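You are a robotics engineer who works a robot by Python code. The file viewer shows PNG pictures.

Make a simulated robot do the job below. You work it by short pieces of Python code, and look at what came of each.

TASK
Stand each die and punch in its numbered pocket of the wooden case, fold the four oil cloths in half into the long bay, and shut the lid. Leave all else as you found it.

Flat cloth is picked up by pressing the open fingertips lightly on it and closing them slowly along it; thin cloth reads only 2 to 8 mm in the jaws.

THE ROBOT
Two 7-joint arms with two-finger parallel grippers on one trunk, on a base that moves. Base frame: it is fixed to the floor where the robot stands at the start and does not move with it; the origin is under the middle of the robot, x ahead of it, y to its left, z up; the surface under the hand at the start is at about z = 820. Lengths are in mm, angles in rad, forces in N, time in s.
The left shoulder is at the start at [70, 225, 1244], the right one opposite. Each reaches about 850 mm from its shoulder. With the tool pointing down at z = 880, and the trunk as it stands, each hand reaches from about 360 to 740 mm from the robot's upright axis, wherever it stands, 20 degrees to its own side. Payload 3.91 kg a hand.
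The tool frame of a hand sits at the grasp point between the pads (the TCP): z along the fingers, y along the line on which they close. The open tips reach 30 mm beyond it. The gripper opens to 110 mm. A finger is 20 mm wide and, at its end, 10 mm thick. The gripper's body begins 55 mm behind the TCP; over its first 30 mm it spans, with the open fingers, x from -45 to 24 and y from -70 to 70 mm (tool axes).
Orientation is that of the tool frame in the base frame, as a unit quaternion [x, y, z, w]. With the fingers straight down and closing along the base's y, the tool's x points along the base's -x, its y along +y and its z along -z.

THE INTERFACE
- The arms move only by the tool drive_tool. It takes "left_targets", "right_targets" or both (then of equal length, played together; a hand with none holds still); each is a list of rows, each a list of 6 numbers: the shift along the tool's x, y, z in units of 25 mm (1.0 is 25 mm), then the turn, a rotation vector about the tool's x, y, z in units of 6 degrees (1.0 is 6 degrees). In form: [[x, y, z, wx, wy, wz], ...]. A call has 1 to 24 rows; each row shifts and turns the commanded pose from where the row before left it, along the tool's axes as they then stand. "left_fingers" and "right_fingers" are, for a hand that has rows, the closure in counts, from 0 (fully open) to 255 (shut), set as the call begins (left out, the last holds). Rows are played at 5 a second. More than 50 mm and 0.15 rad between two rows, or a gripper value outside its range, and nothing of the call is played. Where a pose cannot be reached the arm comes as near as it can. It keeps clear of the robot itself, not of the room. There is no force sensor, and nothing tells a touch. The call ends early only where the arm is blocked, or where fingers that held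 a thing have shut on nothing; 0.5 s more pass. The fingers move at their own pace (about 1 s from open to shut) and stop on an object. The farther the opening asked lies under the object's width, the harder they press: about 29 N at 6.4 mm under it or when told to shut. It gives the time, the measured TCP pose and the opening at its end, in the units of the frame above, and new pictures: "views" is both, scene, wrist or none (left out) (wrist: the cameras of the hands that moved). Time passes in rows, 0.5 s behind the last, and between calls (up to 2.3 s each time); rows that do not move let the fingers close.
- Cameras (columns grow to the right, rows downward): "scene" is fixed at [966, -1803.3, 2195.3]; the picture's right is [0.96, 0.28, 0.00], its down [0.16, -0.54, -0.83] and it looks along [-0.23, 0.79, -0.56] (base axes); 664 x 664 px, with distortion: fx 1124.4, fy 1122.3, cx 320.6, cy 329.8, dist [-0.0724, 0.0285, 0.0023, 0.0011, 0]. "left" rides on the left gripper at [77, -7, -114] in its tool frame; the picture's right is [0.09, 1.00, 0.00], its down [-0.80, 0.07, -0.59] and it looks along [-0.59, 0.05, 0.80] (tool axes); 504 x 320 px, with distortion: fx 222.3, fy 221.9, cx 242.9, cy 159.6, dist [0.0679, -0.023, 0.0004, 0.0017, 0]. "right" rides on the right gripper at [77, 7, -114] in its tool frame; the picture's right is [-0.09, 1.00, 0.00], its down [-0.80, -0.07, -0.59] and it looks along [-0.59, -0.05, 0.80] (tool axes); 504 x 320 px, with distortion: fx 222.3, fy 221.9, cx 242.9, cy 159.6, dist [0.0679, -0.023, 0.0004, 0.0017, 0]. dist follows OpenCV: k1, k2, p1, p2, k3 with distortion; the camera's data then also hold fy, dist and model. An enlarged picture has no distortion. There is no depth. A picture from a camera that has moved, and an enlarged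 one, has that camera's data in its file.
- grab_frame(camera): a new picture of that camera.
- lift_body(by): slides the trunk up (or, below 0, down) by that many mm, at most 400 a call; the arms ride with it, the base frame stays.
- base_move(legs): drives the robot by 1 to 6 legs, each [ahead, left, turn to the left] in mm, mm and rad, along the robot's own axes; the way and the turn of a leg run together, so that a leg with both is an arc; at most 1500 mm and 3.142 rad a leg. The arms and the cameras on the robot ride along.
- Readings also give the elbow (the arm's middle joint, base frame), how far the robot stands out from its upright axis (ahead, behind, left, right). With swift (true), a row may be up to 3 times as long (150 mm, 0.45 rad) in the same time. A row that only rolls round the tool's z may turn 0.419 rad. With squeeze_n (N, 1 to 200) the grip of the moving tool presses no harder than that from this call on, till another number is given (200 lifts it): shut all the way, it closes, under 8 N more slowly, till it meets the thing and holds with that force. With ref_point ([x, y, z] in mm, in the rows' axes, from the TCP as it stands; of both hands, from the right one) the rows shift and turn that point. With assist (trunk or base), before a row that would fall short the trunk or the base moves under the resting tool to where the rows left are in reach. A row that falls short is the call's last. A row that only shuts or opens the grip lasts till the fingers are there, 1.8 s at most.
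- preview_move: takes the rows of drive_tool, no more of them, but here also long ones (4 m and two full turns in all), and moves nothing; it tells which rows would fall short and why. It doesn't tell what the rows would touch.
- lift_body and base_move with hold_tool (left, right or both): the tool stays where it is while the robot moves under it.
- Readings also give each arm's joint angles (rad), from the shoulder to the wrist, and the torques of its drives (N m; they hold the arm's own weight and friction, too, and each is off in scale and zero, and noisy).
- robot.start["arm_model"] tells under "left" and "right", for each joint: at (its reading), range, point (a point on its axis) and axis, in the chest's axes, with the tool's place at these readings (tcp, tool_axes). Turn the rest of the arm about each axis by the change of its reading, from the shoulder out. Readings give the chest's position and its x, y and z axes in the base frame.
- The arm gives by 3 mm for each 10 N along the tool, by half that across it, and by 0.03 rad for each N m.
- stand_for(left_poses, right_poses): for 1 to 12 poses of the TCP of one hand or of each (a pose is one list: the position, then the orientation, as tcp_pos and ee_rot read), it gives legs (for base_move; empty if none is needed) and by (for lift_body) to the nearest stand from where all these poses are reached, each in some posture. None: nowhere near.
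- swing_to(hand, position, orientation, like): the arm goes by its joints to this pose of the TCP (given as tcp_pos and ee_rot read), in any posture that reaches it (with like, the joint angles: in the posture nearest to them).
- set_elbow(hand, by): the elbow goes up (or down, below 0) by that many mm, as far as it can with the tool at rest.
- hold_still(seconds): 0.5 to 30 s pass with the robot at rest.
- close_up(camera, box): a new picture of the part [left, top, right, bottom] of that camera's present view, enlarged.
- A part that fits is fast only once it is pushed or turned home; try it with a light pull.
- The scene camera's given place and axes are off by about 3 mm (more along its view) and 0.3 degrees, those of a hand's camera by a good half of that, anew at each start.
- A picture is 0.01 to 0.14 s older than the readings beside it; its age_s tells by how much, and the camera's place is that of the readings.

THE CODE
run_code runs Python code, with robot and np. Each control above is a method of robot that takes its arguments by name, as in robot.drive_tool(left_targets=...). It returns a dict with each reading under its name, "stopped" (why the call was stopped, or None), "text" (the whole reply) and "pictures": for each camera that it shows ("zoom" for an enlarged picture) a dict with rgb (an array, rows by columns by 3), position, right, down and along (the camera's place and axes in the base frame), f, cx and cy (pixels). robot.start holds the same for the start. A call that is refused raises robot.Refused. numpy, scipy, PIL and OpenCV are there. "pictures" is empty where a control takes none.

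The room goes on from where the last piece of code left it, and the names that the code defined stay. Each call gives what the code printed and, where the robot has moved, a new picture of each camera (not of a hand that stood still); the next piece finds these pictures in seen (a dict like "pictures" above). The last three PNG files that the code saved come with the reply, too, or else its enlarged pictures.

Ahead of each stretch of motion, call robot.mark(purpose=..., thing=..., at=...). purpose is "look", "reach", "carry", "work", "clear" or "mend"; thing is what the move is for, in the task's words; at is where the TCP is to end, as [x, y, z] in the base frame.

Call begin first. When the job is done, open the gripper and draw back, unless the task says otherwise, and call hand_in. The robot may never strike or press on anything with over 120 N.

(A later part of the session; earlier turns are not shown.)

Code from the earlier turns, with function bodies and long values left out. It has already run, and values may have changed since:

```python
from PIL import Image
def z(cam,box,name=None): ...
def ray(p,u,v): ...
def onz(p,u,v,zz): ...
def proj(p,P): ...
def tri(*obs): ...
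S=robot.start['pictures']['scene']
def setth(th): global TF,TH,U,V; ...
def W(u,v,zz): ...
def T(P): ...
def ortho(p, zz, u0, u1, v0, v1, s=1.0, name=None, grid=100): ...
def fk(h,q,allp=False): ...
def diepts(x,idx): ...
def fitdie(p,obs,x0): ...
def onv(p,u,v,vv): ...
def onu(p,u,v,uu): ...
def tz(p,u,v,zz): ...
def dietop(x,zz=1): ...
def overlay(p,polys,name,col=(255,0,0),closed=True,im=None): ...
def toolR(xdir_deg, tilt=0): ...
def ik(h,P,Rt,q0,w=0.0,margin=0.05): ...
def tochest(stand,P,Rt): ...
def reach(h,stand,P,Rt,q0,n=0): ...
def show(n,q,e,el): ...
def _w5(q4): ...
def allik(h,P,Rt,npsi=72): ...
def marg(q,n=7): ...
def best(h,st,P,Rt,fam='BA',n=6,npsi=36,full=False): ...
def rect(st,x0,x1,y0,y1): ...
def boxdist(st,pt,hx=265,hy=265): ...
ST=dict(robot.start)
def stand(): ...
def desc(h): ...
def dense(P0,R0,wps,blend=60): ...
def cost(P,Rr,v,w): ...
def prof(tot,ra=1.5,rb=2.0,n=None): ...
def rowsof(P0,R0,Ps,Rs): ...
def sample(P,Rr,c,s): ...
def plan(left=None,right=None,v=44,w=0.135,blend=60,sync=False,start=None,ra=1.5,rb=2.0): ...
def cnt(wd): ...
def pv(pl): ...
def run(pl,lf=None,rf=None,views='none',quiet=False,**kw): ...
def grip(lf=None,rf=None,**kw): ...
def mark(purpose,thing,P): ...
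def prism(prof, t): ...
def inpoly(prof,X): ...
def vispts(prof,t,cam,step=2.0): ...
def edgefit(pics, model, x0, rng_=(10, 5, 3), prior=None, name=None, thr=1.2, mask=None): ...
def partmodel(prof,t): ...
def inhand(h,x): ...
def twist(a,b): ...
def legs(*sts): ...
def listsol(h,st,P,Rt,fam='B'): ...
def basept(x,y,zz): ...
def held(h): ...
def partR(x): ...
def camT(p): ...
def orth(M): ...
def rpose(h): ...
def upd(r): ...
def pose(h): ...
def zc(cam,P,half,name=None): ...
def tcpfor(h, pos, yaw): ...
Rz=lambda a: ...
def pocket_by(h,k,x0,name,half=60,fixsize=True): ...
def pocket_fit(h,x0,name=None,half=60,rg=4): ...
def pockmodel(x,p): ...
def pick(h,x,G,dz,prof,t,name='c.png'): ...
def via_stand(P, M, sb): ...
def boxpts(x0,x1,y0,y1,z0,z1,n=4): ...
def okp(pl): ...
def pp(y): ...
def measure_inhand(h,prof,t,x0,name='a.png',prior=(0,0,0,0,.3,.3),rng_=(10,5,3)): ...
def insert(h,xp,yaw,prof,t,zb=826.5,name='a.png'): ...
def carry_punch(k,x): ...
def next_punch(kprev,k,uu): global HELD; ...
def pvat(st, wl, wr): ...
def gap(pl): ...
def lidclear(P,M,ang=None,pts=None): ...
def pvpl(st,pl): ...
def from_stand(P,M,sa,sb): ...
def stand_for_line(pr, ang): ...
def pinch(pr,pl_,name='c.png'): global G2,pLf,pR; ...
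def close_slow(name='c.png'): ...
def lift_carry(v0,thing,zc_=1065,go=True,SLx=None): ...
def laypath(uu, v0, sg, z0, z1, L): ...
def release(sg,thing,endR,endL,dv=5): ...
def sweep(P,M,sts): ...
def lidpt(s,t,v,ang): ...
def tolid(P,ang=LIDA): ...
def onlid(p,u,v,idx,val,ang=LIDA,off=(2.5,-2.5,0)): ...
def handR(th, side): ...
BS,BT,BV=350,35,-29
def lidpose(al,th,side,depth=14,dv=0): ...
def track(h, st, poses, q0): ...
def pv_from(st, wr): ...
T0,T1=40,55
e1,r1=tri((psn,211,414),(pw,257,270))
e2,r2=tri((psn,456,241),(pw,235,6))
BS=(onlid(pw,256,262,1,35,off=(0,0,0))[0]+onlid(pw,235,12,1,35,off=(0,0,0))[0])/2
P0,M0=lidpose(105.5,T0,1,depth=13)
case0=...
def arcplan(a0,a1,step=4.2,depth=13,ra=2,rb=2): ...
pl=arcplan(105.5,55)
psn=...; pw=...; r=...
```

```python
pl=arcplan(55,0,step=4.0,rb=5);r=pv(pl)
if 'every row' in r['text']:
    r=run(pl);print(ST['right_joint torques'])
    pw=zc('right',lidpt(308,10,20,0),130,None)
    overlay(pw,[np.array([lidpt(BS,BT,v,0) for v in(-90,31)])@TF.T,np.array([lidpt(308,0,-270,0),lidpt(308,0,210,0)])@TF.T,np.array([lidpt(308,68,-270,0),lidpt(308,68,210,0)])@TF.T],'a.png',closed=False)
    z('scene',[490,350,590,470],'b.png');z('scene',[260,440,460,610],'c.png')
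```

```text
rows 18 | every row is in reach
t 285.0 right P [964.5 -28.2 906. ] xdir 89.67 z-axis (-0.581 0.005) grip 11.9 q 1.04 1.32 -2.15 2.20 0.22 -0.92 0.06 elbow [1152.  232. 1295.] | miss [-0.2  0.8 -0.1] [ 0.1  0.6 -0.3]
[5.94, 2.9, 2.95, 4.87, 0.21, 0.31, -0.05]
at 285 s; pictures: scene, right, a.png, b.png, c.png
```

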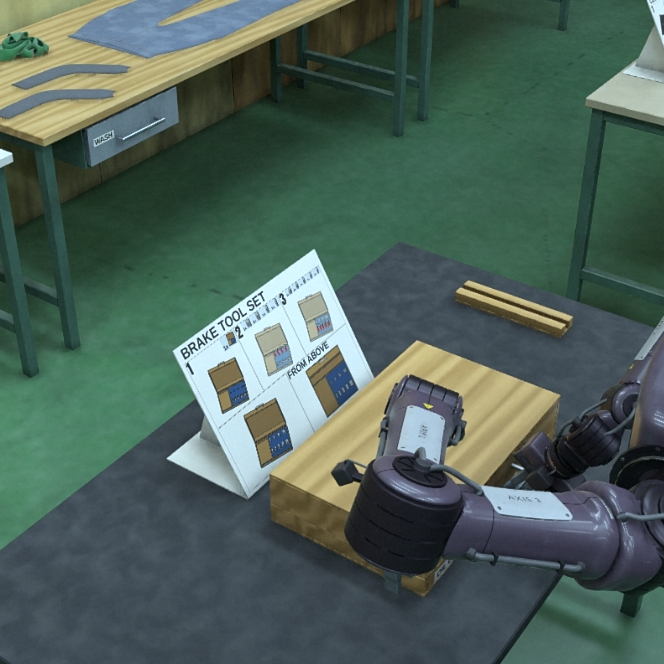

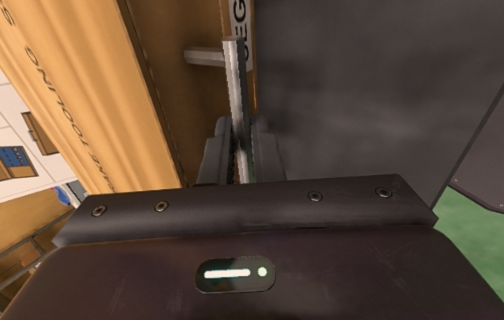

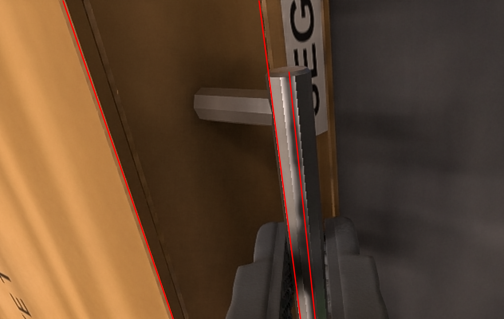

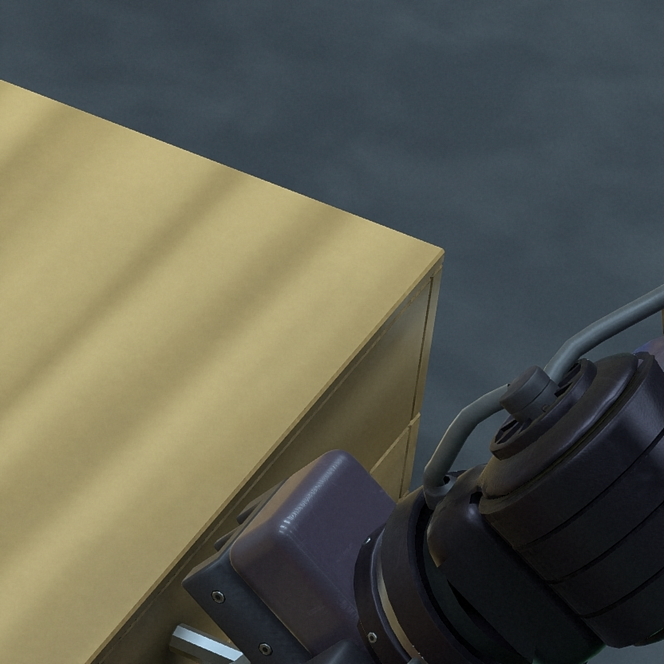

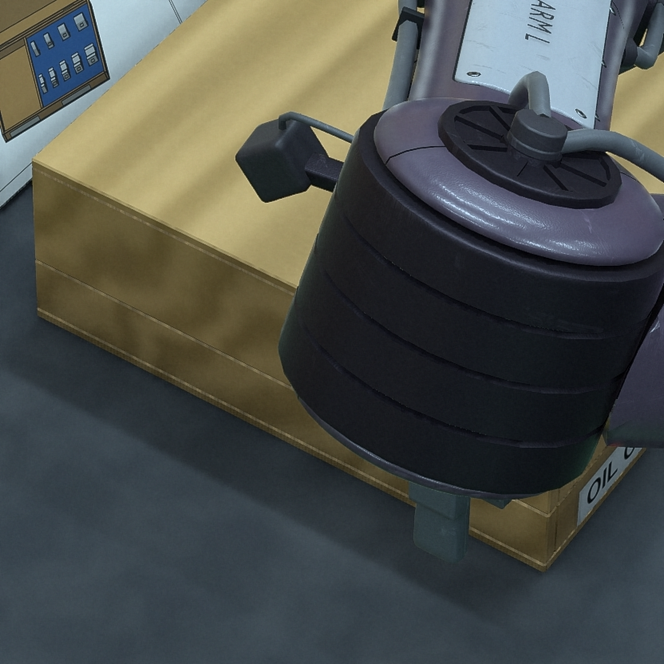

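```python
P,M=pose('right')
for end in((P+[60,70,150],handR(72,1)),(P+[45,60,150],handR(80,1)),(P+[70,120,130],handR(70,1))):
    wr=[(P-55*M[:,2],M,30),end]
    r=pv(plan(right=wr))
    if 'every row' in r['text']: break
else: wr=None
if wr:
    mark('clear','lid',wr[-1][0]);grip(rf=27,squeeze_n=200)
    r=run(plan(right=wr,v=36,ra=2))
    grip(lf=110,rf=110)
    z('scene',[250,320,590,620],'a.png');z('scene',[470,360,590,520],'b.png')
    sN=robot.grab_frame(camera='scene')['pictures']['scene'];Image.fromarray(np.hstack([S['rgb'],sN['rgb']])).save('c.png')
```

```text
rows 6 | right hand would fall short: row 5, 6 (row 5: joint 4, 5 at its end (1 is at the shoulder); short by 32.0 mm and 0.07 rad; the last pose is in reach with the trunk moved by 50.0 mm; with assist the robot looks for a place from which the rows are in reach)
rows 7 | every row is in reach
grip L 25.4 R 26.8 None
t 288.7 right P [1009.5   32.9 1056.1] xdir 89.87 z-axis (-0.175 0.002) grip 26.8 q 1.46 1.68 -1.61 2.48 -1.35 -0.26 0.88 elbow [1236.  254. 1351.] | miss [-0.1  1.2  0.1] [ 0.1  0.1 -0.1]
grip L 109.8 R 110.0 None
at 291 s; pictures: scene, right, left, a.png, b.png, c.png
```

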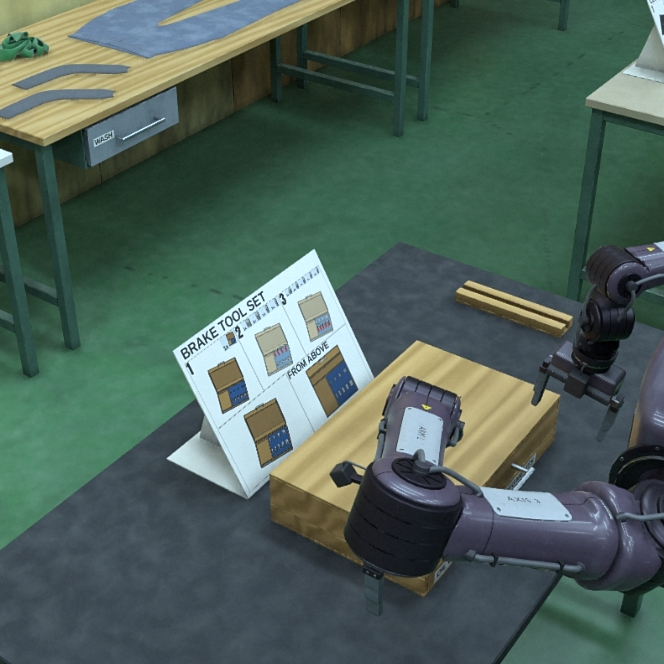

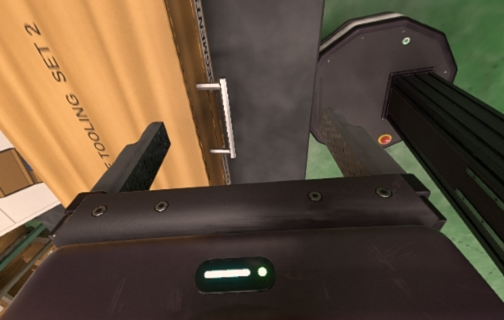

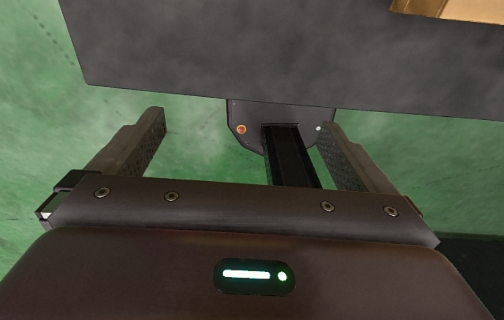

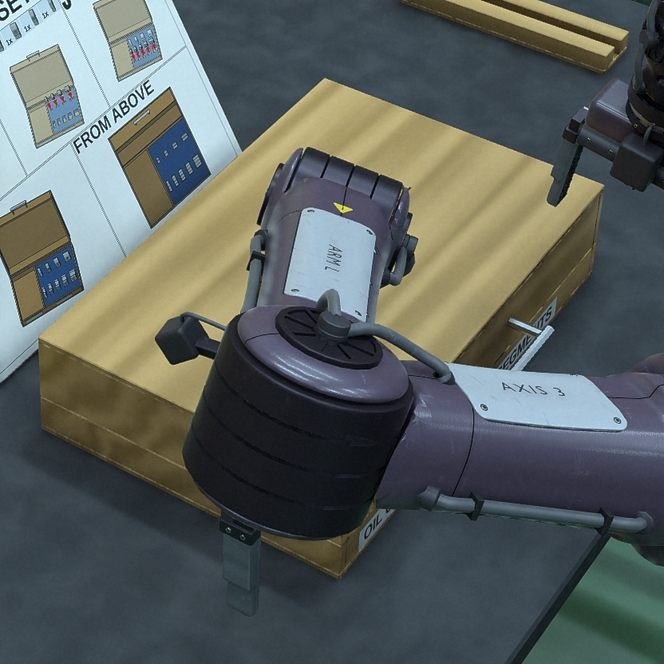

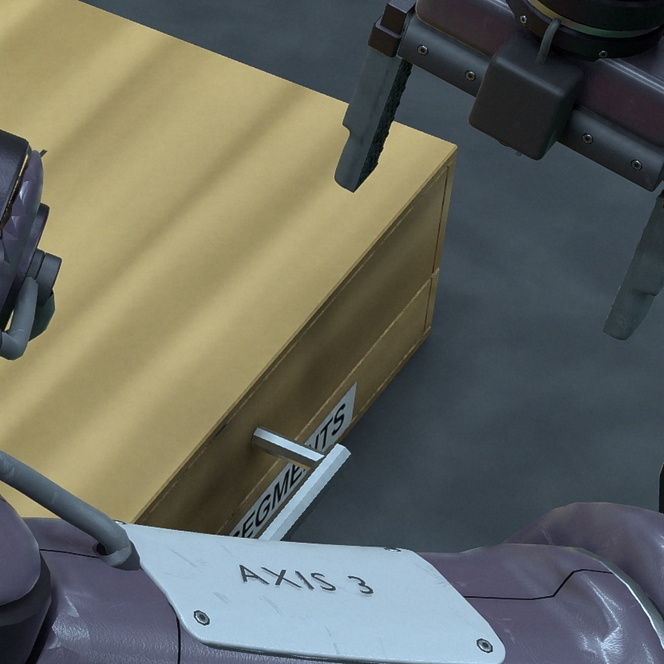

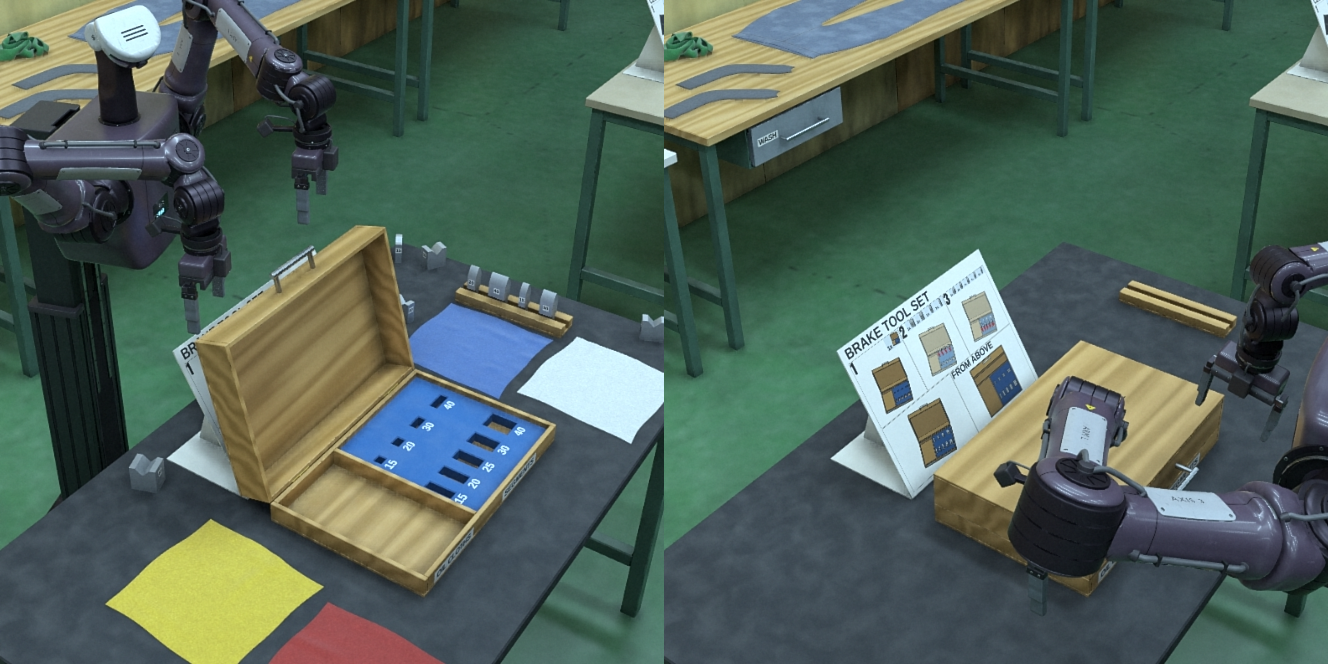

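Request:
hand_in()

```text
Handed in.
```

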